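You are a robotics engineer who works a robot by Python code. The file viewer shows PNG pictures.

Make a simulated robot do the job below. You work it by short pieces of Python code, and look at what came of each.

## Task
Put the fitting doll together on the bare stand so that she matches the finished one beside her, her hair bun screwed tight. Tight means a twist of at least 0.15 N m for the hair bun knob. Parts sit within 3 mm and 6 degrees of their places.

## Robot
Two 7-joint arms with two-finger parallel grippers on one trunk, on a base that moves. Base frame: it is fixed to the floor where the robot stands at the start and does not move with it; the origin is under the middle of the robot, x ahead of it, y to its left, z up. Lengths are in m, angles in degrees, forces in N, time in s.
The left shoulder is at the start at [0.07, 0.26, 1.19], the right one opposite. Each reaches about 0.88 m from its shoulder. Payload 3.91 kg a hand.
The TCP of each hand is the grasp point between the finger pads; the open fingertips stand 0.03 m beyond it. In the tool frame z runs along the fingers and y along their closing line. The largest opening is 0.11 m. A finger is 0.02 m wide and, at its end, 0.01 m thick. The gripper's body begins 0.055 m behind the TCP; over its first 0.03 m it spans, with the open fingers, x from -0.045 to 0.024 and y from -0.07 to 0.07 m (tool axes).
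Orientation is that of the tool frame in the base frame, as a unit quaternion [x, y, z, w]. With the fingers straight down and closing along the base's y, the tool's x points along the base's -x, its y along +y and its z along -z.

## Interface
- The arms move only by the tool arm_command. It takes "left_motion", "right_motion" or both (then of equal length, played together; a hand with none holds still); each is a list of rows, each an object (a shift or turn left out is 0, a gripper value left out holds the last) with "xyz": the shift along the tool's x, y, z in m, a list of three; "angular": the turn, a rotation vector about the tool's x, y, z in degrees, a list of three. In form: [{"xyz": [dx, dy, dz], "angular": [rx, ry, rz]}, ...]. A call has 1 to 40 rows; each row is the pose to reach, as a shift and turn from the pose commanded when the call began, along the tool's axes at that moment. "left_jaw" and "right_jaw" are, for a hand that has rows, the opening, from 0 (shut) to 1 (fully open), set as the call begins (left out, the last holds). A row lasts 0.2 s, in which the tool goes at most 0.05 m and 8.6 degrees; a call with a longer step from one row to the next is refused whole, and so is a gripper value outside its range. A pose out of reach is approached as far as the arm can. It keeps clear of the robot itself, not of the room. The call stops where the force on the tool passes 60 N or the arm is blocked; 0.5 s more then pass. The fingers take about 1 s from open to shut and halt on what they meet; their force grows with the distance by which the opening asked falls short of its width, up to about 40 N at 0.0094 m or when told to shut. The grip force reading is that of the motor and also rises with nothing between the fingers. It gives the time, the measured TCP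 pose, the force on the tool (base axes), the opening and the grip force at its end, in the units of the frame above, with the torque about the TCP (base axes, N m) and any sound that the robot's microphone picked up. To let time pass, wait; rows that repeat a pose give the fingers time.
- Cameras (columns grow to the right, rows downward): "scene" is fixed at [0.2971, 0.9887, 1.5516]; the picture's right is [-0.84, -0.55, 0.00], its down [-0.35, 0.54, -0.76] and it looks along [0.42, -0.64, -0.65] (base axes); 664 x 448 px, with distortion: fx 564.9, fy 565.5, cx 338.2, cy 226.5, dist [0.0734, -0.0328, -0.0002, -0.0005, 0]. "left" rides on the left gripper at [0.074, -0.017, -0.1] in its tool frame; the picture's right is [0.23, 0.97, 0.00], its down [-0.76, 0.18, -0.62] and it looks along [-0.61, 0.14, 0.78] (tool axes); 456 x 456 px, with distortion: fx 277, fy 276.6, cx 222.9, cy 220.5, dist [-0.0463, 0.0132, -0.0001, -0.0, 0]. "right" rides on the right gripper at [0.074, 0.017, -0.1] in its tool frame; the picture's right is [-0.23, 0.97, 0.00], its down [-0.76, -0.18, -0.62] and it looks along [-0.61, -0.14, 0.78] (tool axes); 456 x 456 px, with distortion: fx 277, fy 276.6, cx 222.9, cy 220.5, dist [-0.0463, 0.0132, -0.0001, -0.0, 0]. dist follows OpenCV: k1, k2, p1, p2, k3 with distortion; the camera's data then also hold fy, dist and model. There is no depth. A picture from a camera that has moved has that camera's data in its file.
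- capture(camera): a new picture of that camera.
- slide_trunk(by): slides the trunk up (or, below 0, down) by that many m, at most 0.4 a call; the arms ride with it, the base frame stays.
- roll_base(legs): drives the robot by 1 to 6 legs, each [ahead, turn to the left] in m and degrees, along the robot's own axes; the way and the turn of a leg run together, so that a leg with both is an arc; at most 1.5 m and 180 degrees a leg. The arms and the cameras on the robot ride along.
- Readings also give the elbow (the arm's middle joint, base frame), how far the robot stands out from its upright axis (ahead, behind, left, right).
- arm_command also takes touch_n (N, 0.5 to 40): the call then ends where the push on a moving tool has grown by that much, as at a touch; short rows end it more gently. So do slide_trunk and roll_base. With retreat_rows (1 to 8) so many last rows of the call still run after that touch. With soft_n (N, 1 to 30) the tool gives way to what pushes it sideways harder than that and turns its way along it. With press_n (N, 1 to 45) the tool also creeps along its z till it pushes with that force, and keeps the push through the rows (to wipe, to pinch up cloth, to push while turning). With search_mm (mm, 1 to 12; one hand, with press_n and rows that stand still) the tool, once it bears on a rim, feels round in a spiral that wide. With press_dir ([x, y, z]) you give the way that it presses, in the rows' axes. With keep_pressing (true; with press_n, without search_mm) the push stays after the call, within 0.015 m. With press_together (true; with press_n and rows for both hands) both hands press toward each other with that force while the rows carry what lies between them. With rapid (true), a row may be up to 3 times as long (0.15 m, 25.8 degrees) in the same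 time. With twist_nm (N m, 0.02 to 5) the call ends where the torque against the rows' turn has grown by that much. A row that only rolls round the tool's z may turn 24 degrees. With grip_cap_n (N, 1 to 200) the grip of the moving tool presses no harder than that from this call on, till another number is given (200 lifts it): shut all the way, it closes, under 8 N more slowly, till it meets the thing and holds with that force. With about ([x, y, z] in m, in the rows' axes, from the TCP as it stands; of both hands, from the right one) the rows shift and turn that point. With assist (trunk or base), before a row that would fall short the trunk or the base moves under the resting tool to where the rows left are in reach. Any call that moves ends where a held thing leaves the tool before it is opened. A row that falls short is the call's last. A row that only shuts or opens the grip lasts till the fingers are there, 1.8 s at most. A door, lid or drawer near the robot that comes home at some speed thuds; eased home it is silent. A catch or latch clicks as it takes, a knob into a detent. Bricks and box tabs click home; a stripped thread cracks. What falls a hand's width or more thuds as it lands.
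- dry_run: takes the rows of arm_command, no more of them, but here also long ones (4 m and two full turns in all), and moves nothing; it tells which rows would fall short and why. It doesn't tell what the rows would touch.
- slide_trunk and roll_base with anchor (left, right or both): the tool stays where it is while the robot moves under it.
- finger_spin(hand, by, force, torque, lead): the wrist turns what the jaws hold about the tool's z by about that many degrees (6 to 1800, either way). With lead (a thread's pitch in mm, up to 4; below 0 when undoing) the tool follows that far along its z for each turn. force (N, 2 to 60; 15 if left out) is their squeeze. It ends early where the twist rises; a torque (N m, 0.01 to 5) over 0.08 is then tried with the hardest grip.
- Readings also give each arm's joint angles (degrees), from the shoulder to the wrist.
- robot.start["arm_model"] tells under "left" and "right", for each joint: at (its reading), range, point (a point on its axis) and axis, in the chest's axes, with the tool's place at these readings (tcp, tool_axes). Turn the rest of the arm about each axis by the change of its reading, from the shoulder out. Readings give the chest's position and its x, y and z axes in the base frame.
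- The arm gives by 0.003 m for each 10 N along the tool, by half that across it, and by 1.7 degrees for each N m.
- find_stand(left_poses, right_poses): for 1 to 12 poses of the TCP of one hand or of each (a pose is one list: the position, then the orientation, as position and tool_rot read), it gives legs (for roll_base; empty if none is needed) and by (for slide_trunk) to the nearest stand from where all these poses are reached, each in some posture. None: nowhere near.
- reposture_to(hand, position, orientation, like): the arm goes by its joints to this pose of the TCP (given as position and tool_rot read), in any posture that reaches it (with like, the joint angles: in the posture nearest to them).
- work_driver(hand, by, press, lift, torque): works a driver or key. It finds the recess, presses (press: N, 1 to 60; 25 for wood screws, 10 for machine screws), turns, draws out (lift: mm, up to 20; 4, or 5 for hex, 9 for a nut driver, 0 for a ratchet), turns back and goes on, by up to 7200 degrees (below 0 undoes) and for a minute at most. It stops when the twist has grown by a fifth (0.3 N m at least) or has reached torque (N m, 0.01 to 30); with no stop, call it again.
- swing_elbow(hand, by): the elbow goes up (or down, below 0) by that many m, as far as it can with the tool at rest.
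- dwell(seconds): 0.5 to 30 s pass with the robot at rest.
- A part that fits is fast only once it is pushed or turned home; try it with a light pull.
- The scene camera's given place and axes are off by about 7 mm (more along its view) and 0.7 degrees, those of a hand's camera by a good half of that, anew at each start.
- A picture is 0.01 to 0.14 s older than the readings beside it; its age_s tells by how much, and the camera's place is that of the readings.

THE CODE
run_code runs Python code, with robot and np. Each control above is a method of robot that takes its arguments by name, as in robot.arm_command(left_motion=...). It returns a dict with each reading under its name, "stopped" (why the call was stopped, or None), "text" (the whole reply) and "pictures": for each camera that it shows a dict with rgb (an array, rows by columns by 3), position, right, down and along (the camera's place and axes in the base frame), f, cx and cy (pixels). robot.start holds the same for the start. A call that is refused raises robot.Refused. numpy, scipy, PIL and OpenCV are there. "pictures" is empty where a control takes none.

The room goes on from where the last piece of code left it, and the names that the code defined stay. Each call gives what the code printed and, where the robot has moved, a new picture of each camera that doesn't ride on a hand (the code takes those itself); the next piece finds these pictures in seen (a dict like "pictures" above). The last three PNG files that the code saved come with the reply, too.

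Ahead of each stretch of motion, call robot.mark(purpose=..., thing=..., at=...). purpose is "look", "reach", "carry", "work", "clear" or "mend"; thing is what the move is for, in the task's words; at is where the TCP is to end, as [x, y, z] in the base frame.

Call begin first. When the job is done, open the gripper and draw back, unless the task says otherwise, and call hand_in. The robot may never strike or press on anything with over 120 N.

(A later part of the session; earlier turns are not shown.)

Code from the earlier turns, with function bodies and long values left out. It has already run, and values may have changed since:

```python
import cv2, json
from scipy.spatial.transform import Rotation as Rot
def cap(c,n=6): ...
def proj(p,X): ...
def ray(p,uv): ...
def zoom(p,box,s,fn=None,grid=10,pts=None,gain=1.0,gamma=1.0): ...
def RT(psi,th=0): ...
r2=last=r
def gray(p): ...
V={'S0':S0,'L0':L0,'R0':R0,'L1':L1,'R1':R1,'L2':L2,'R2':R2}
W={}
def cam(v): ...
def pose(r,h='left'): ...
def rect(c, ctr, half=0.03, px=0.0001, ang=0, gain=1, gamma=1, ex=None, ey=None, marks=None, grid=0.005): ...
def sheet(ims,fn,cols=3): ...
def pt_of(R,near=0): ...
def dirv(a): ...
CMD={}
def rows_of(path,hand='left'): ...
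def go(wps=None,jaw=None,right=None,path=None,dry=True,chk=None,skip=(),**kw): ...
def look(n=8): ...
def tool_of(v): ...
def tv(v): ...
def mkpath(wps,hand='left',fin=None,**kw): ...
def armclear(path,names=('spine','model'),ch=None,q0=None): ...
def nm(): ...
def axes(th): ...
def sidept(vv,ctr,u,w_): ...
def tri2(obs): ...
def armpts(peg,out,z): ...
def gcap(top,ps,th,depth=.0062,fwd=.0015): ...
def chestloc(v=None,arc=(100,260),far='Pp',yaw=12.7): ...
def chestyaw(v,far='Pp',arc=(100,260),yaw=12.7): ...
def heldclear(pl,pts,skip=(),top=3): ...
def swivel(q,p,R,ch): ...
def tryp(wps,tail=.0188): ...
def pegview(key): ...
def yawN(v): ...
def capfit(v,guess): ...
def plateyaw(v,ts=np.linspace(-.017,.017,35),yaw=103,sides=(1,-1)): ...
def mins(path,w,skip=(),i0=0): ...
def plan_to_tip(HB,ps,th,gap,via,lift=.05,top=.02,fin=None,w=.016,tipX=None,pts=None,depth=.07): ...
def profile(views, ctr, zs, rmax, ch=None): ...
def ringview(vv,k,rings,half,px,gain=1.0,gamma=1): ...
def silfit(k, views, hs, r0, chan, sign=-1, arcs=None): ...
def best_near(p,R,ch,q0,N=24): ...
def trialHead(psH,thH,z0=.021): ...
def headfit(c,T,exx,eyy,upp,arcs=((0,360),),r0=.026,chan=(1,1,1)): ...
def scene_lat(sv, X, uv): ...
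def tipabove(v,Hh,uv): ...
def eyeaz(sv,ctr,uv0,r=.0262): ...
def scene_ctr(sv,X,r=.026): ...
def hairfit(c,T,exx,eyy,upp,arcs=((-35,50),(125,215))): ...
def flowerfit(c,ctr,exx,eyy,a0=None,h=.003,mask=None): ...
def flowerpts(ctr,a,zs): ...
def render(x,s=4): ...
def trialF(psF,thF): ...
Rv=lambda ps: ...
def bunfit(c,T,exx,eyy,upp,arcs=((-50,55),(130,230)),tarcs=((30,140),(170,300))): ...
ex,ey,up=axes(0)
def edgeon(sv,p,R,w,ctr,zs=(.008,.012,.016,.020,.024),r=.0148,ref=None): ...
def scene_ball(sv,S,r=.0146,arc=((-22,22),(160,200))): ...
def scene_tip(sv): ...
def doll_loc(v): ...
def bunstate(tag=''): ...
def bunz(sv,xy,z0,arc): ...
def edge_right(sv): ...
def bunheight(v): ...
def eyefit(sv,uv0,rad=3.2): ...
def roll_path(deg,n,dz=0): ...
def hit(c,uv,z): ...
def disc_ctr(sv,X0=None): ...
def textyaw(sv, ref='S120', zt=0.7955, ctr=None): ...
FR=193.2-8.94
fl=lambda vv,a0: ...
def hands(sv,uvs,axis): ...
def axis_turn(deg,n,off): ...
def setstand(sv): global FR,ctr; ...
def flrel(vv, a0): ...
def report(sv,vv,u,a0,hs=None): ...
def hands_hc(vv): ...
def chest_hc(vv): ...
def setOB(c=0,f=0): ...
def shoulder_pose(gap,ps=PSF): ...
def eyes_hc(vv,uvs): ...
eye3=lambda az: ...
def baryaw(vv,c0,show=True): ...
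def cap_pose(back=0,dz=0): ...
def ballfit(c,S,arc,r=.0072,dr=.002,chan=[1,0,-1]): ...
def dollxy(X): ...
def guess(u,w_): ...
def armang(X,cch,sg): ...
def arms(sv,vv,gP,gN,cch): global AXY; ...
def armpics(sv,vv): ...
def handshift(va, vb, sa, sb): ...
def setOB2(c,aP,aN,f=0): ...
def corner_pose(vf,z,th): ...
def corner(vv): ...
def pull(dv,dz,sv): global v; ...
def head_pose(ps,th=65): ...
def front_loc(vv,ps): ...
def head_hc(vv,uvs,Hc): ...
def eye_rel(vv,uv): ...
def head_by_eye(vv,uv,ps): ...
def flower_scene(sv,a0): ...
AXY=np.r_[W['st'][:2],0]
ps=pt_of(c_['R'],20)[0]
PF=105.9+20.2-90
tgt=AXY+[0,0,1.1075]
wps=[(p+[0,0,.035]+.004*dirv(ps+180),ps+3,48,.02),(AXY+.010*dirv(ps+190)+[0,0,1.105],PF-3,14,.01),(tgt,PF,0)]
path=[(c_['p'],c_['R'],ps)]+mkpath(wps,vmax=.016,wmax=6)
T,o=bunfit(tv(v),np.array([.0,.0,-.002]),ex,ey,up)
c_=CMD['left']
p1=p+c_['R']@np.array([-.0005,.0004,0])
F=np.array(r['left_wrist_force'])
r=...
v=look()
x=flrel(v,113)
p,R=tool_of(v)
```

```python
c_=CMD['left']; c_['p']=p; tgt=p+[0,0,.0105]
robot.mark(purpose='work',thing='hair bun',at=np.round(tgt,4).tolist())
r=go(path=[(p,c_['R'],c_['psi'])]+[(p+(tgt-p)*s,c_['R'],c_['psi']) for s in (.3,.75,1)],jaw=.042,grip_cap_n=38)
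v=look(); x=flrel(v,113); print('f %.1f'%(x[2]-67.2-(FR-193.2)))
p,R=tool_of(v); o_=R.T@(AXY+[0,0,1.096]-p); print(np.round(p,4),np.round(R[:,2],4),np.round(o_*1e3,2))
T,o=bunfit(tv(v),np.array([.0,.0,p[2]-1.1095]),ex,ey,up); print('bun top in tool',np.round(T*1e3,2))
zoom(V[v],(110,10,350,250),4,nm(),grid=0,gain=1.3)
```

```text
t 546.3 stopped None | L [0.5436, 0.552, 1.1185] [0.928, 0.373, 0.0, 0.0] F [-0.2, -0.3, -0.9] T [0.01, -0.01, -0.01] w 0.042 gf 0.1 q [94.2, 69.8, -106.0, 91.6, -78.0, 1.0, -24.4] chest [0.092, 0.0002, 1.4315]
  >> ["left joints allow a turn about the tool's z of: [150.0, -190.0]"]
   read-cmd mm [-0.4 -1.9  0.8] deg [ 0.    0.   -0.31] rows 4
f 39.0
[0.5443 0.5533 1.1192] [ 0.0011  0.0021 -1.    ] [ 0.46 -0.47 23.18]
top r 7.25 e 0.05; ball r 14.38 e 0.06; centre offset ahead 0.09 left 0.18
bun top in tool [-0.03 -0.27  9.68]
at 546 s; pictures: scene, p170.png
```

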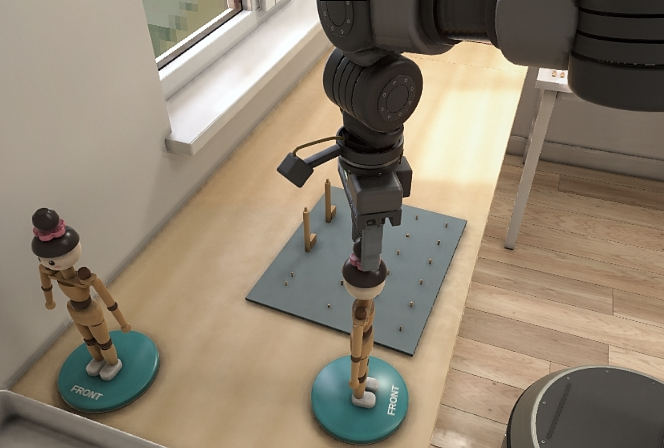

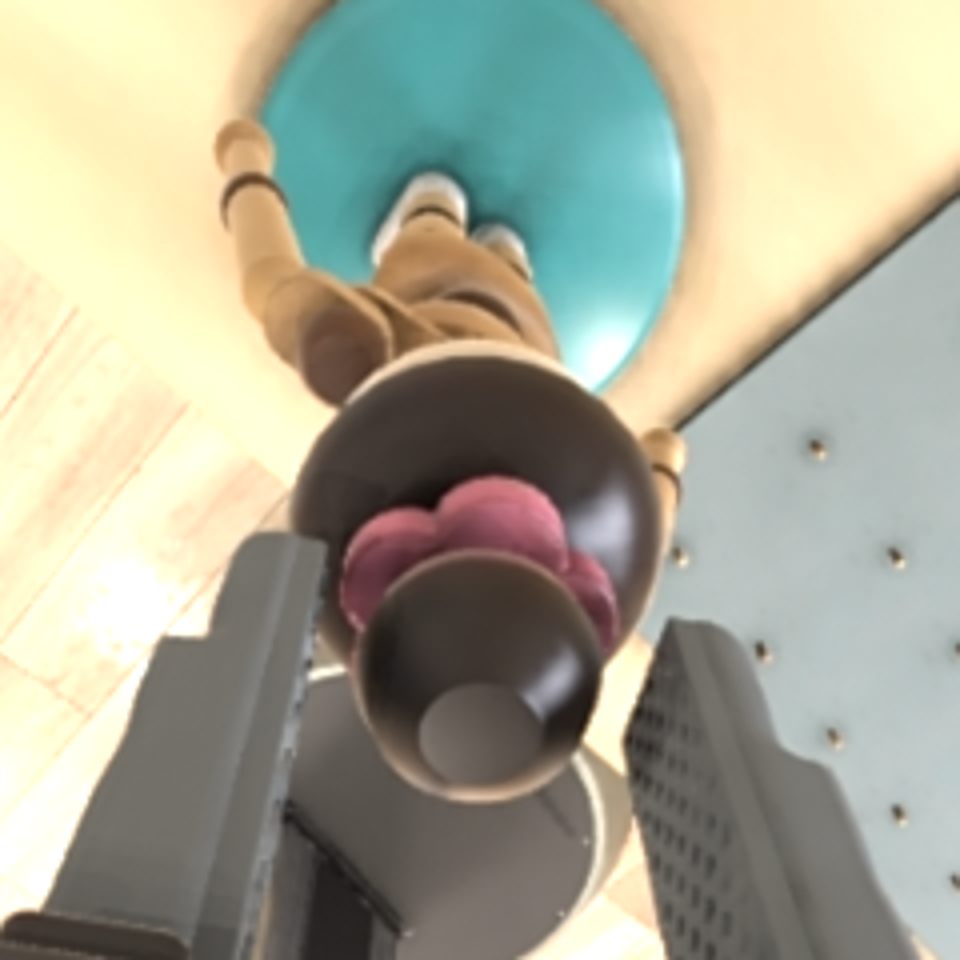

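```python
c_=CMD['left']; c_['p']=p; p1=p+c_['R']@np.array([.0002,-.0003,.0008])
r=go(path=[(p1,c_['R'],c_['psi'])],jaw=0.0,dry=False,grip_cap_n=38)
yaw=lambda r:np.degrees(np.arctan2(pose(r)[1][1,0],pose(r)[1][0,0]))
TOT=[0]
def tighten(deg,n,sv,tw,press=12,a0=None):
    global v,r
    a_=yaw(last); t0=last['time_s']
    r=go(path=roll_path(deg,n),dry=False,press_n=press,twist_nm=tw); CMD['left']['psi']=yaw(r); TOT[0]+=a_-yaw(r)
    print('turned %.1f (all %.1f) in %.1f s'%(a_-yaw(r),TOT[0],r['time_s']-t0))
    v=look(); V[sv]=cap('scene',8); arms(sv,None,(64,1.5),None,1.3)
    x=flrel(v,a0); print('f %.1f'%((x[2]-67.2-(FR-193.2)+30)%72-30),np.round(x,1))
    sheet([zoom(V[v],(110,10,350,250),4,None,grid=0,gain=1.3),zoom(V[sv],(320,215,420,335),8,None,grid=10,gain=1.4)],nm())
tighten(26,40,'S152',.22,a0=98)
```

```text
t 547.3 stopped None | L [0.5442, 0.553, 1.1163] [0.928, 0.373, -0.001, -0.001] F [1.1, -1.4, 0.4] T [0.01, 0.05, -0.01] w 0.0287 gf 39.7 q [94.0, 69.8, -106.0, 91.4, -77.8, 1.0, -24.7] chest [0.092, 0.0002, 1.4316]
  >> ["left joints allow a turn about the tool's z of: [150.0, -190.0]"]
   read-cmd mm [-0.1 -0.6 -2.1] deg [ 0.06  0.15 -0.31] rows 1
t 555.7 stopped None | L [0.5456, 0.5529, 1.1155] [0.987, 0.158, 0.001, 0.0] F [-0.6, -0.2, 11.3] T [0.03, -0.01, 0.02] w 0.0283 gf 39.5 q [94.1, 69.8, -106.5, 91.0, -77.2, 1.3, -50.7] chest [0.0902, -0.0013, 1.4313]
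  >> ["left joints allow a turn about the tool's z of: [120.0, -220.0]"]
   read-cmd mm [0. 0. 0.] deg [0. 0. 0.] rows 40
turned 25.6 (all 25.6) in 8.4 s
S152 stand (np.float64(6.95), array([4.17, 1.94])) | scene P [64.   2.5] 0.12 (np.float64(2.9), 36.6)
f 25.7 [-0.1  0.2 99.9  9.8  9.4]
at 556 s; pictures: scene, p171.png
```

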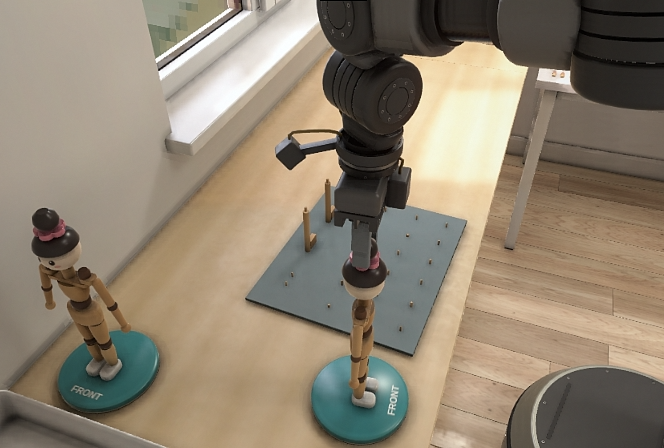

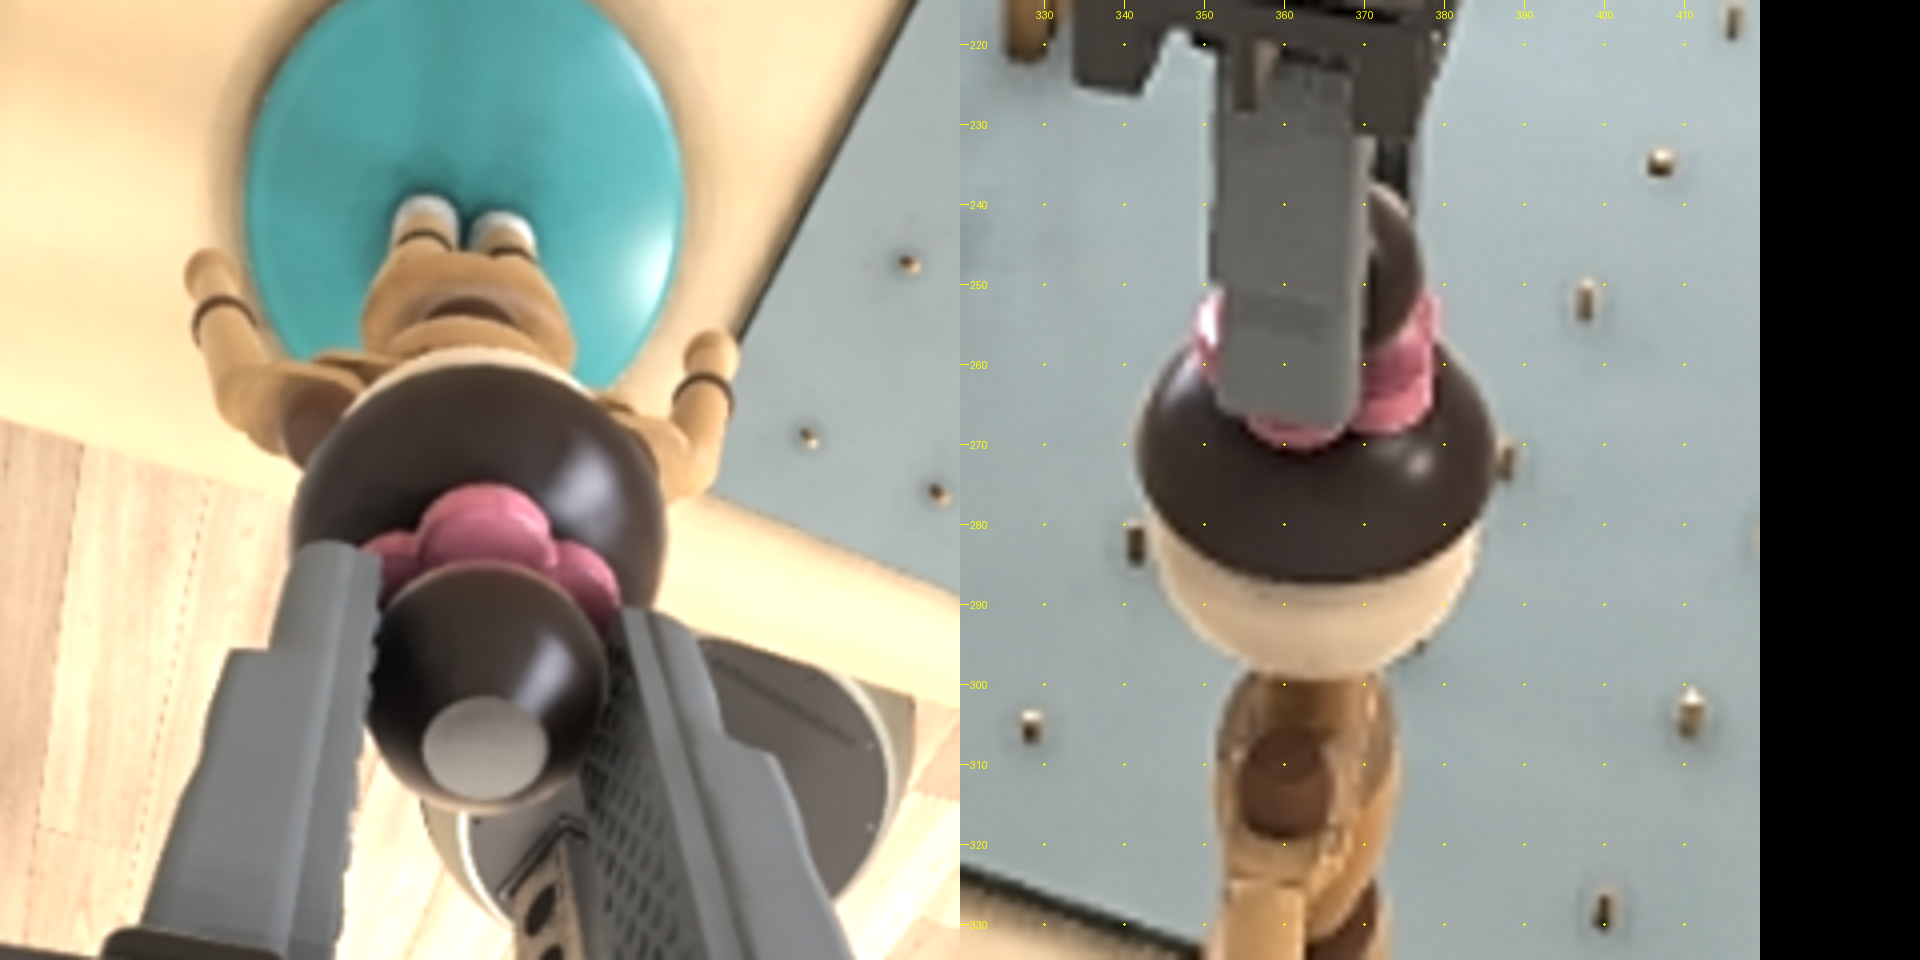

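```python
tighten(26,40,'S153',.22,a0=85)
```

```text
t 564.1 stopped None | L [0.5448, 0.5531, 1.1152] [0.998, -0.071, 0.003, -0.002] F [0.9, 0.2, 13.5] T [0.0, 0.04, -0.02] w 0.0283 gf 40.4 q [94.3, 69.8, -107.1, 91.4, -76.7, 1.0, -76.6] chest [0.0897, -0.0015, 1.4314]
  >> ["left joints allow a turn about the tool's z of: [100.0, -250.0]"]
   read-cmd mm [0. 0. 0.] deg [0. 0. 0.] rows 40
turned 26.3 (all 51.9) in 8.4 s
S153 stand (np.float64(6.93), array([4.16, 1.9 ])) | scene P [64.   2.5] 0.1 (np.float64(2.9), 36.6)
f 9.3 [-0.2  0.4 83.4  9.8  9.1]
at 564 s; pictures: scene, p172.png
```

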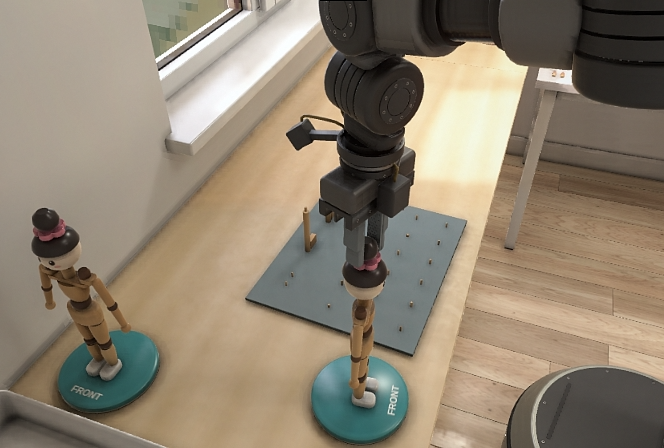

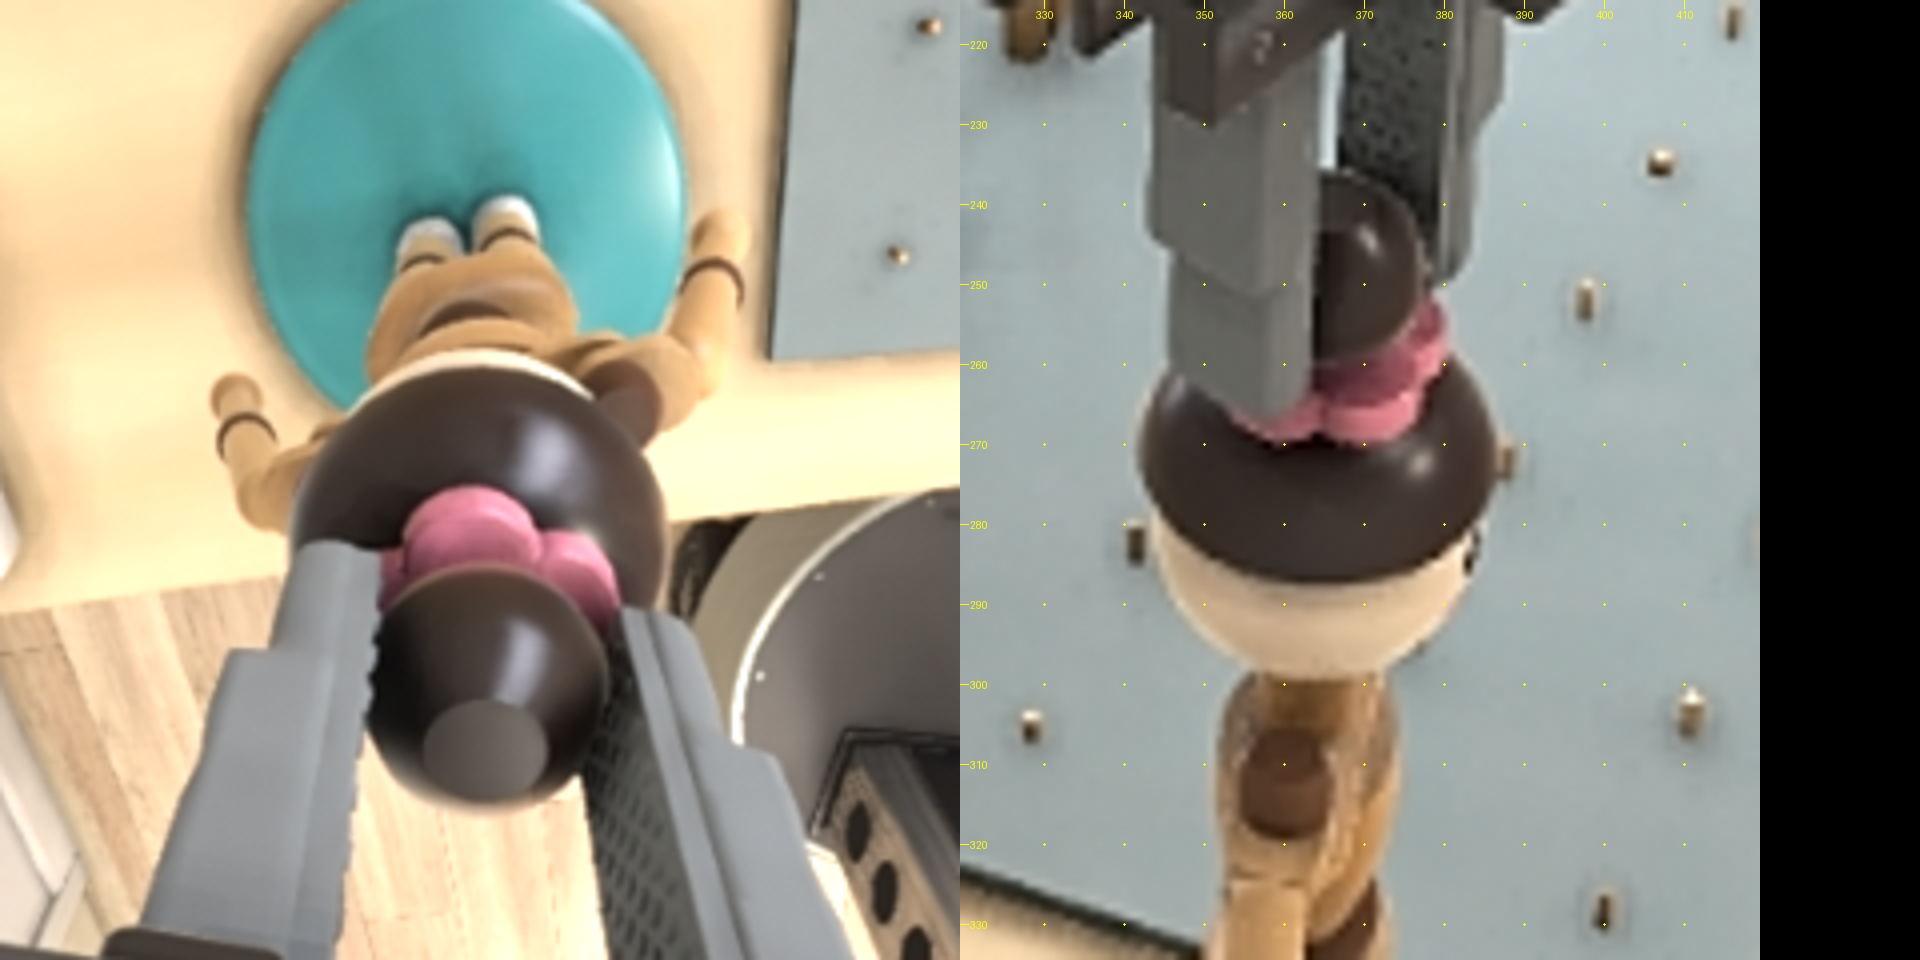

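```python
def eye_model(sv,az0,show=False):
    c=cam(sv); C=np.r_[W['st'][:2],1.045]; S2,a,b,e=scene_ctr(sv,C); C=S2
    u0=proj(c,C+[0,0,.0009]+.0262*dirv(az0)); x0,y0=int(u0[0])-5,int(u0[1])-6; nx,ny=11,14; k=5
    xs=x0+(np.arange(nx*k)+.5)/k-.5; ys=y0+(np.arange(ny*k)+.5)/k-.5; UV=np.stack(np.meshgrid(xs,ys),-1).reshape(-1,2)
    D=np.array([ray(c,u) for u in UV]); D/=np.linalg.norm(D,axis=1)[:,None]; o=c['position']-C; bb=D@o
    def hitr(rr): q=bb*bb-o@o+rr*rr; return q>0,o+(-bb-np.sqrt(np.maximum(q,0)))[:,None]*D
    mh,Xh=hitr(.0260); me,Xe=hitr(.0264)
    # the hair: all that lies above its rim
    t=(1.0570-c['position'][2])/D[:,2]; Pr=c['position']+t[:,None]*D; hair=np.linalg.norm(Pr[:,:2]-C[:2],axis=1)<.0280
    G=gray(V[sv])[y0:y0+ny,x0:x0+nx].astype(float)
    def ds(m): return cv2.GaussianBlur(m.reshape(ny*k,nx*k).astype(np.float32),(0,0),2.0).reshape(ny,k,nx,k).mean((1,3))
    wgt=(ds(hair)<.03).ravel(); out=[]
    for az in np.arange(az0-12,az0+12,.25):
        tt=Xe@dirv(az+90); zz=Xe[:,2]-.0009; eye=me&((tt/.0031)**2+(zz/.0043)**2<1)&(Xe@dirv(az)>0)
        hl=me&(((tt+.0005)/.0010)**2+((zz-.0016)/.0012)**2<1)&(Xe@dirv(az)>0)
        A=np.stack([ds(eye&~hl).ravel(),ds(hl).ravel(),ds(mh&~eye).ravel(),ds(~mh&~eye).ravel()],1); s=np.linalg.lstsq(A[wgt],G.ravel()[wgt],rcond=None); out.append((np.sqrt(np.mean((A[wgt]@s[0]-G.ravel()[wgt])**2)),az))
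    return min(out)
for s_,a0 in (('S120',172),('S124',166),('S133',167),('S130',159),('S153',190)):
    setstand(s_); e,az=eye_model(s_,a0); print(s_,'az %.1f rms %.1f'%(az,e),'h %.1f'%(az+21.6-FR))
AXY=np.r_[W['st'][:2],0]
sheet([zoom(V[s_],(368,272,394,300),24,None,grid=10,gain=1.4) for s_ in('S120','S152','S153')],nm())
for sg in (1,-1):
    X,e=ballfit(cam('L154'),guess(64*sg,2.5*sg),[(10,170)],chan=[0,0,1]); print('L154',sg,dollxy(X),round(e,2))
rect(cam('L154'),AXY+[0,0,.914],half=.08,px=.00016,gain=1.1,ang=FR-90,grid=.01).save(nm())
```

```text
S120 az 171.0 rms 18.7 h -0.6
S124 az 164.0 rms 20.7 h -7.5
S133 az 166.2 rms 19.3 h -1.3
S130 az 157.0 rms 21.0 h -10.1
S153 az 190.0 rms 8.7 h 11.5
L154 1 [63.9  2.4] 0.09
L154 -1 [-62.5  -4.4] 0.15
at 564 s; pictures: p173.png, p174.png
```

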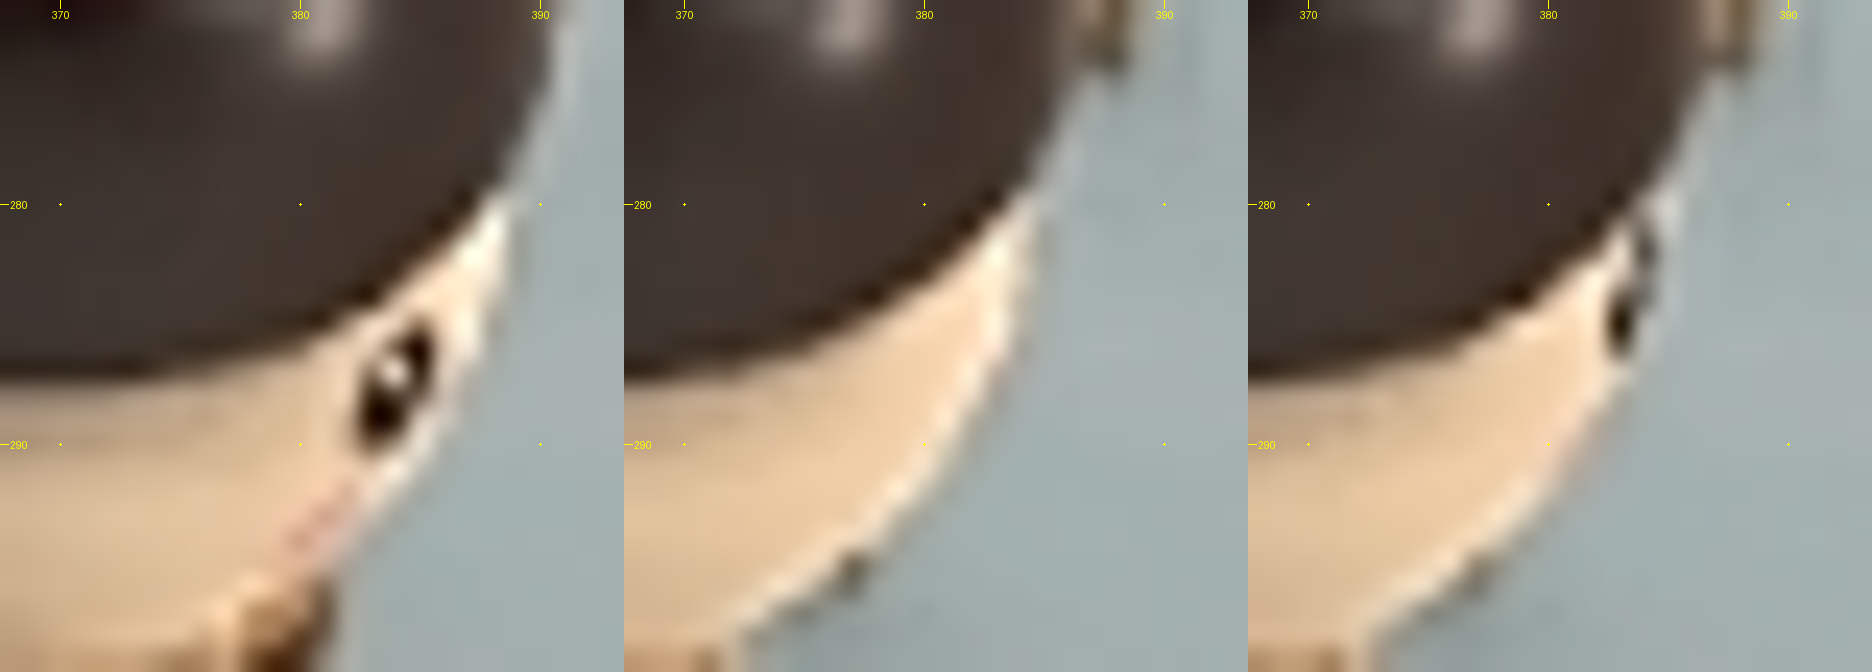

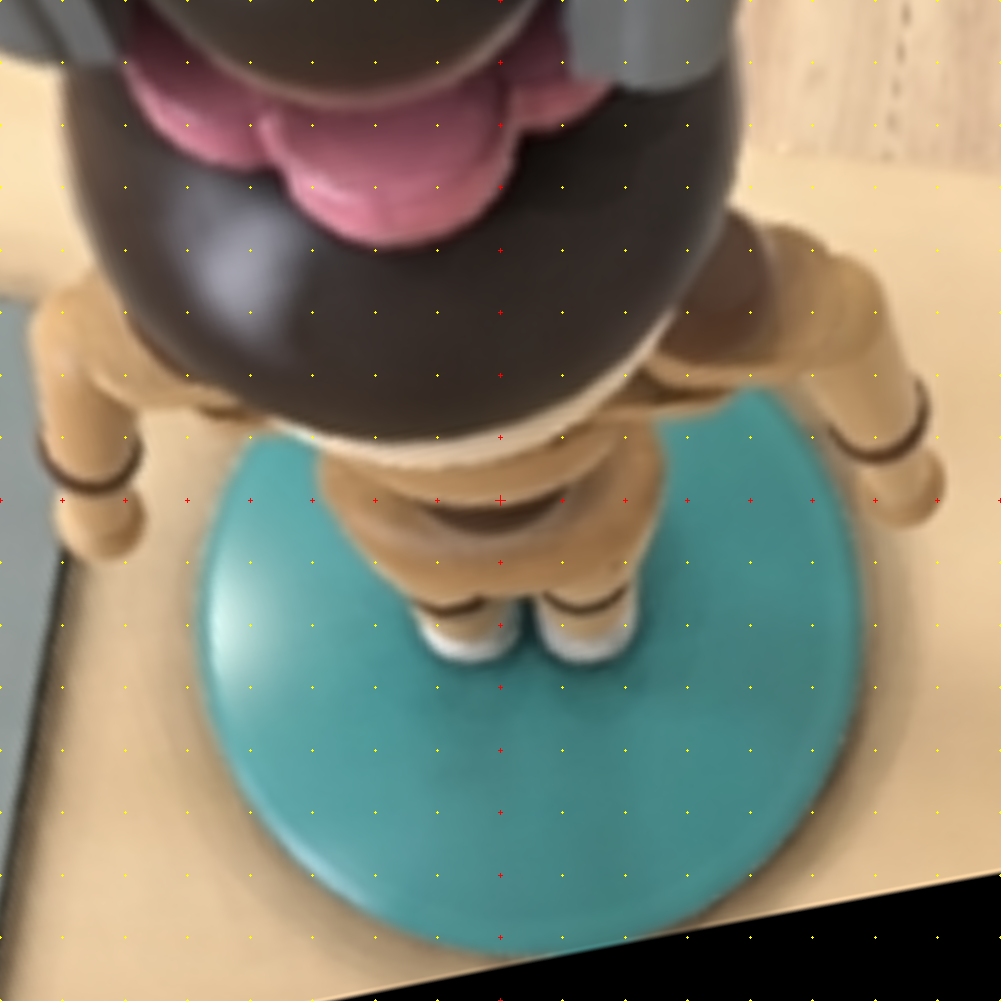

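```python
tighten(72,16,'S154',.2,press=15,a0=76)
e,az=eye_model('S154',185); print('az %.1f rms %.1f'%(az,e),'h %.1f'%(az+21.6-FR))
```

```text
t 567.7 stopped None | L [0.5448, 0.5515, 1.1143] [0.768, -0.641, 0.0, -0.003] F [-0.8, 1.8, 15.1] T [0.08, -0.01, 0.1] w 0.0283 gf 40.2 q [95.8, 69.5, -109.5, 91.5, -75.8, 1.4, -147.7] chest [0.0905, -0.0023, 1.4304]
  >> ["left joints allow a turn about the tool's z of: [20.0, -320.0]"]
   read-cmd mm [0. 0. 0.] deg [0. 0. 0.] rows 16
turned 71.6 (all 123.5) in 3.6 s
S154 stand (np.float64(6.93), array([4.16, 1.9 ])) | scene P [64.   2.5] 0.09 (np.float64(2.9), 36.6)
f -0.3 [ 0.1 -0.1 73.8  9.9  8.9]
az 182.5 rms 18.1 h 4.0
at 568 s; pictures: scene, p175.png
```

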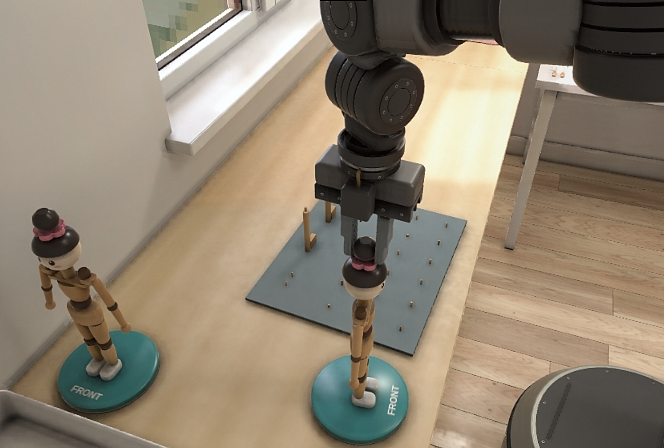

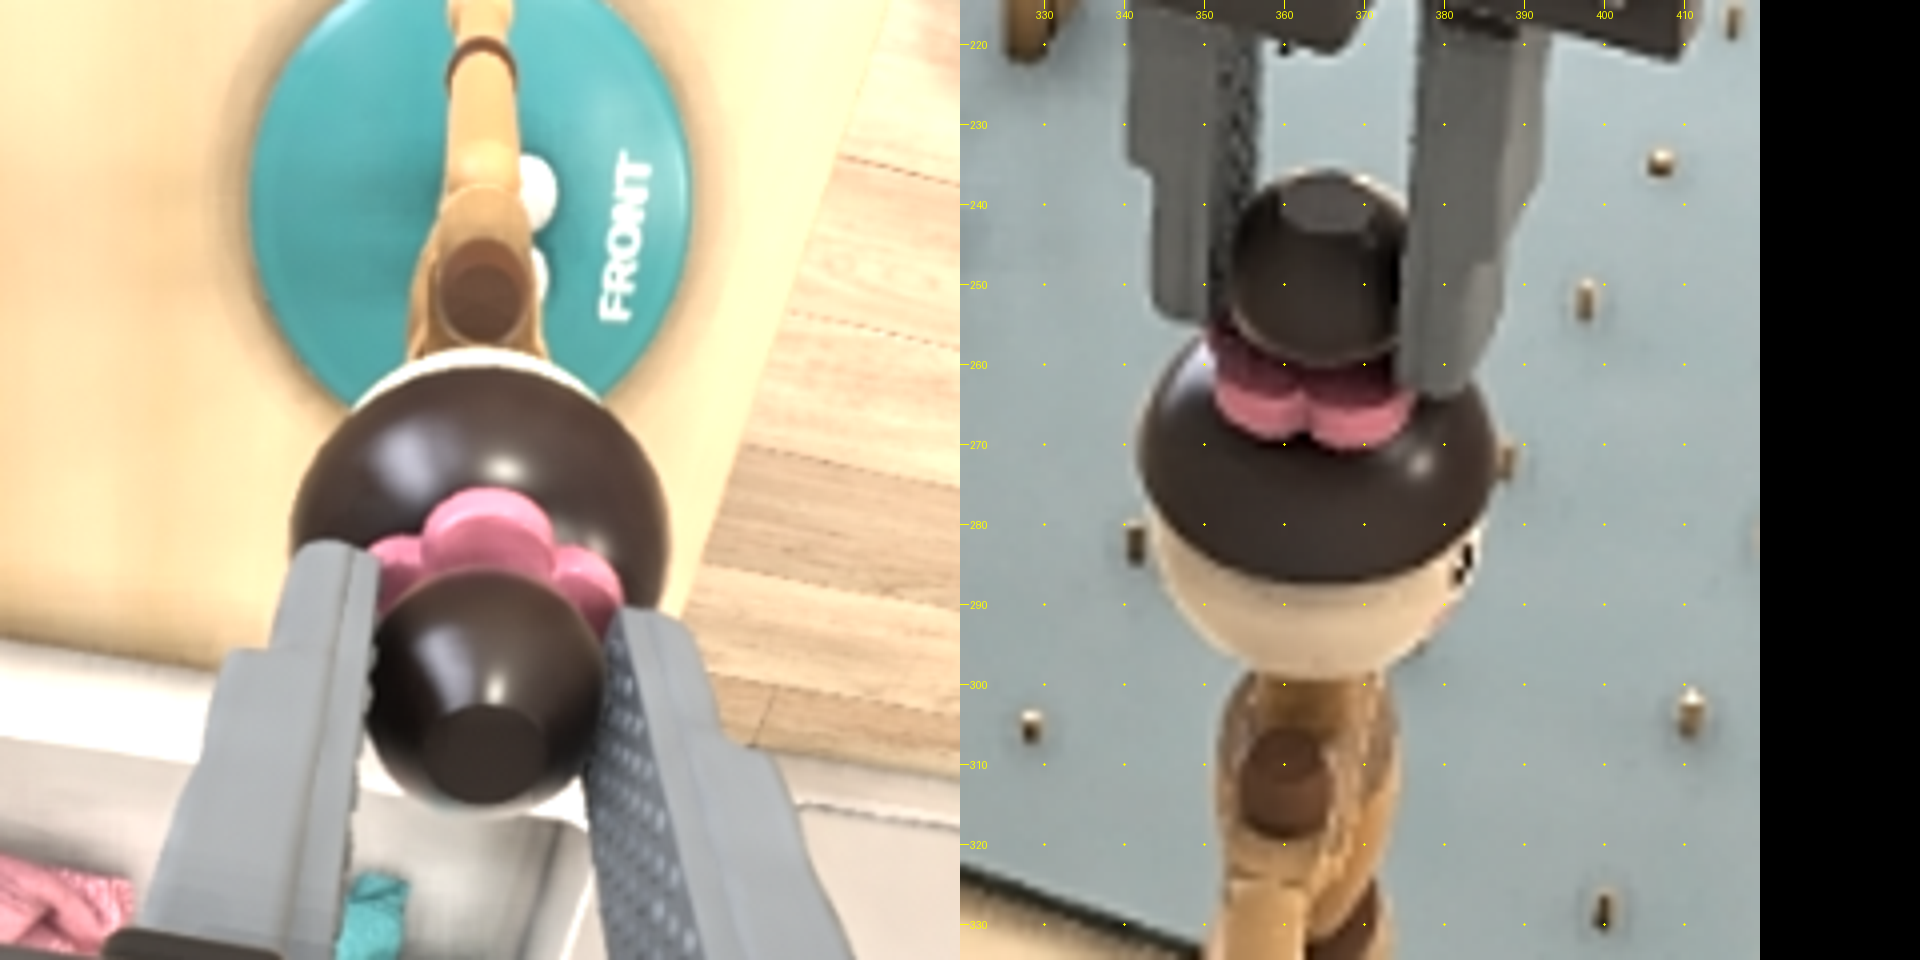

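```python
tighten(21,3,'S155',.16,press=15,a0=72)
e,az=eye_model('S155',181); print('az %.1f rms %.1f'%(az,e),'h %.1f'%(az+21.6-FR))
```

```text
t 568.7 stopped None | L [0.5449, 0.5518, 1.1142] [-0.637, 0.77, -0.001, 0.001] F [-1.3, -0.5, 16.0] T [0.04, -0.03, 0.1] w 0.0283 gf 39.9 q [96.3, 69.4, -110.2, 91.2, -75.4, 1.9, -169.1] chest [0.0903, -0.0026, 1.4304]
  >> ["left joints allow a turn about the tool's z of: [0.0, -340.0]"]
   read-cmd mm [0. 0. 0.] deg [0. 0. 0.] rows 3
turned 21.1 (all 144.6) in 1.0 s
S155 stand (np.float64(6.92), array([4.16, 1.93])) | scene P [63.9  2.4] 0.09 (np.float64(2.8), 36.5)
f -3.3 [ 0.1  0.1 70.8 10.1  8.9]
az 180.2 rms 13.9 h 1.7
at 569 s; pictures: scene, p176.png
```

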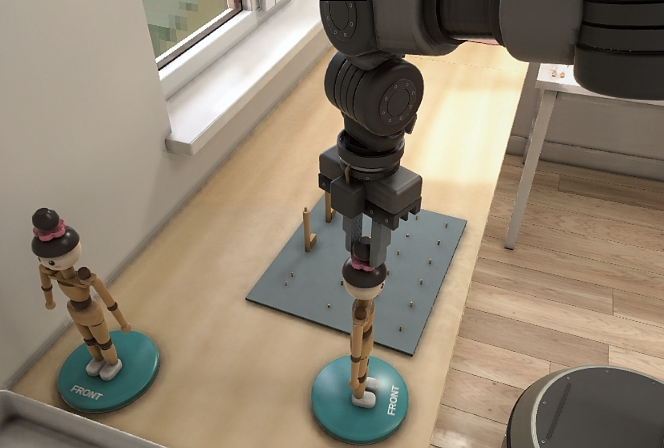

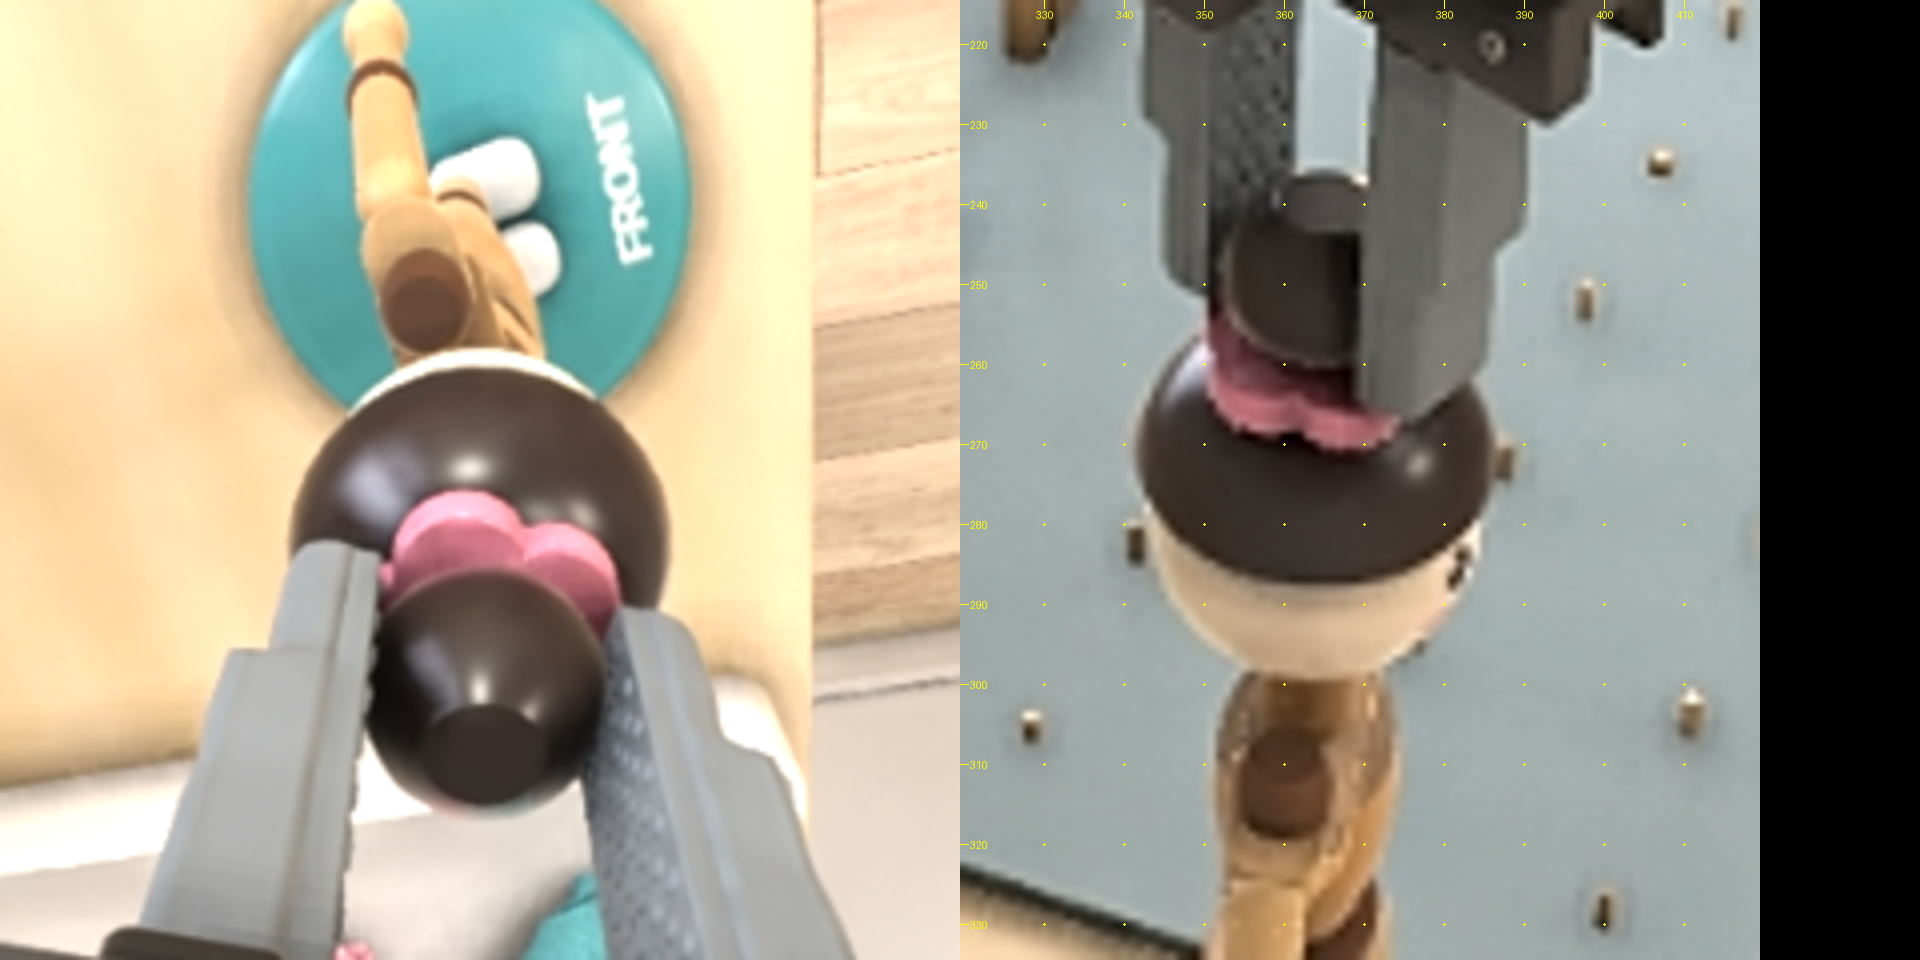

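```python
p,R=tool_of(v); c_=CMD['left']
robot.mark(purpose='work',thing='hair bun',at=np.round(p,4).tolist())
r=go(path=[(c_['p']+np.array([-.0002,0,.0088])*s,c_['R'],c_['psi']) for s in (.6,1)],dry=False)
Fz=r['left_wrist_force'][2]
if abs(Fz)<5:
    Rm=pose(r)[1]; CMD['left']=dict(p=p+[0,0,.001-Fz*.0005],R=Rm,psi=yaw(r)); c_=CMD['left']
    tgt=np.r_[p[:2],p[2]+.0018]; Rt=RT(c_['psi']+90,0)
    path=[(c_['p'],Rm,c_['psi'])]+[(c_['p']+(tgt-c_['p'])*min(1,2*s),Rot.from_euler('z',90*s,degrees=True).as_matrix()@Rm,c_['psi']+90*s) for s in (.1,.3,.5,.7,.9,1)]
    r=go(path=path,jaw=.046)
    v=look(); x=flrel(v,71); print('f %.1f'%(x[2]-67.2-(FR-193.2)))
    p,R=tool_of(v); o_=R.T@(AXY+[0,0,1.096]-p); print(np.round(p,4),np.round(R[:,2],4),np.round(o_*1e3,2))
    T,o=bunfit(tv(v),np.array([.0,.0,p[2]-1.1095]),ex,ey,up); print('bun top in tool',np.round(T*1e3,2))
    zoom(V[v],(110,10,350,250),4,nm(),grid=0,gain=1.3)
```

```text
t 570.2 stopped None | L [0.5438, 0.5538, 1.1154] [-0.636, 0.772, -0.001, -0.002] F [-0.6, -0.2, -3.7] T [0.0, -0.06, -0.04] w 0.0283 gf 40.3 q [99.4, 69.3, -114.0, 92.1, -74.7, 3.0, -168.6] chest [0.0941, 0.0012, 1.4302]
  >> ["left joints allow a turn about the tool's z of: [0.0, -340.0]"]
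   read-cmd mm [-0.9  2.  -7.6] deg [-0.22  0.26 -0.23] rows 2
t 572.8 stopped None | L [0.5447, 0.5542, 1.1168] [0.995, -0.097, 0.002, -0.004] F [0.5, -0.2, -0.1] T [0.01, 0.01, 0.02] w 0.0455 gf 0.1 q [96.6, 69.7, -109.9, 92.1, -76.2, 1.4, -79.0] chest [0.091, 0.0002, 1.4304]
  >> ["left joints allow a turn about the tool's z of: [90.0, -250.0]"]
   read-cmd mm [ 0.1  0.7 -1.6] deg [ 0.54 -0.04 -0.1 ] rows 7
f -3.4
[0.5438 0.5536 1.1167] [ 0.0057  0.0067 -1.    ] [ 0.4  -0.28 20.7 ]
top r 7.04 e 0.04; ball r 14.60 e 0.07; centre offset ahead -0.37 left -0.24
bun top in tool [ 0.23 -0.36  7.2 ]
at 573 s; pictures: scene, p177.png
```

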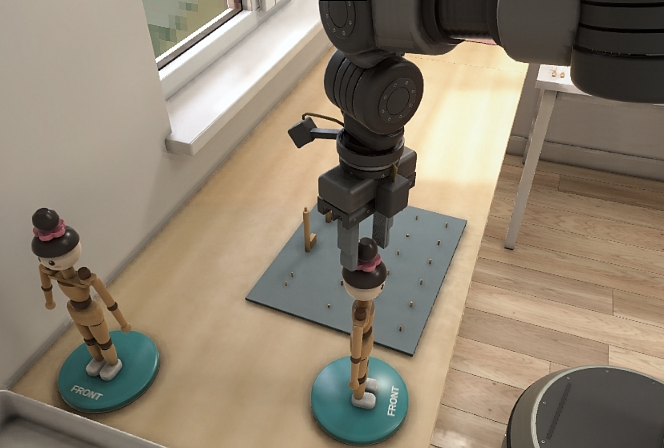

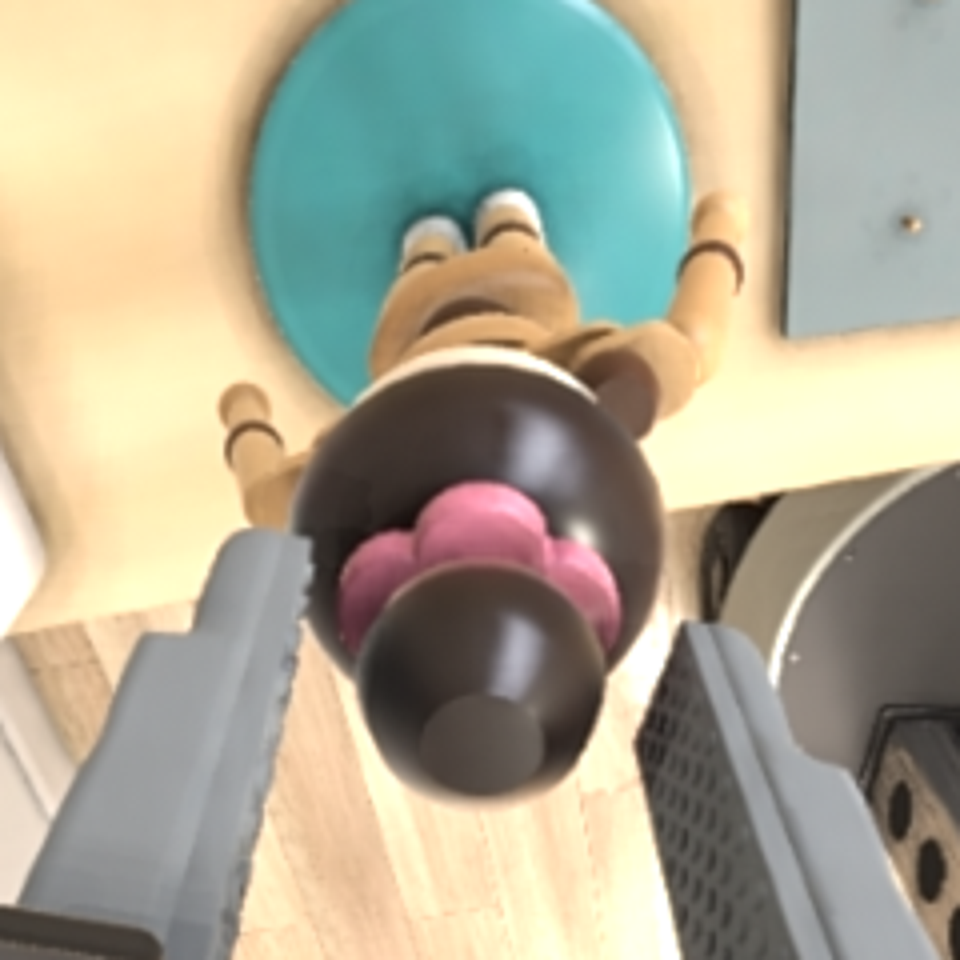

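```python
c_=CMD['left']; c_['p']=p; p1=p+c_['R']@np.array([.0002,-.0003,-.001])
r=go(path=[(p1,c_['R'],c_['psi'])],jaw=0.0,dry=False,grip_cap_n=38)
tighten(78,13,'S156',.22,press=15,a0=66)
e,az=eye_model('S156',176); print('az %.1f rms %.1f'%(az,e),'h %.1f'%(az+21.6-FR))
```

```text
t 573.6 stopped None | L [0.545, 0.5545, 1.1172] [0.995, -0.097, 0.002, -0.004] F [0.6, 0.0, -0.6] T [0.0, -0.01, 0.03] w 0.0285 gf 39.8 q [96.7, 69.7, -109.9, 92.0, -76.3, 1.5, -79.1] chest [0.0912, 0.0002, 1.4303]
  >> ["left joints allow a turn about the tool's z of: [90.0, -250.0]"]
   read-cmd mm [ 1.   0.7 -0.5] deg [ 0.54 -0.04 -0.1 ] rows 1
t 578.2 stopped None | L [0.5444, 0.5534, 1.1158] [0.718, -0.696, 0.003, -0.003] F [-2.5, -0.6, 14.7] T [0.03, 0.04, 0.13] w 0.0285 gf 40.0 q [97.9, 69.5, -112.5, 91.7, -74.5, 2.2, -156.3] chest [0.0912, -0.0021, 1.4297]
  >> ["left joints allow a turn about the tool's z of: [10.0, -330.0]"]
   read-cmd mm [0. 0. 0.] deg [0. 0. 0.] rows 13
turned 77.1 (all 221.7) in 4.6 s
S156 stand (np.float64(6.77), array([3.59, 3.2 ])) | scene P [64.   2.4] 0.12 (np.float64(2.8), 36.6)
f -17.7 [ 0.3  0.2 56.3  9.9  9.2]
az 169.0 rms 21.7 h -9.4
at 578 s; pictures: scene, p178.png
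```

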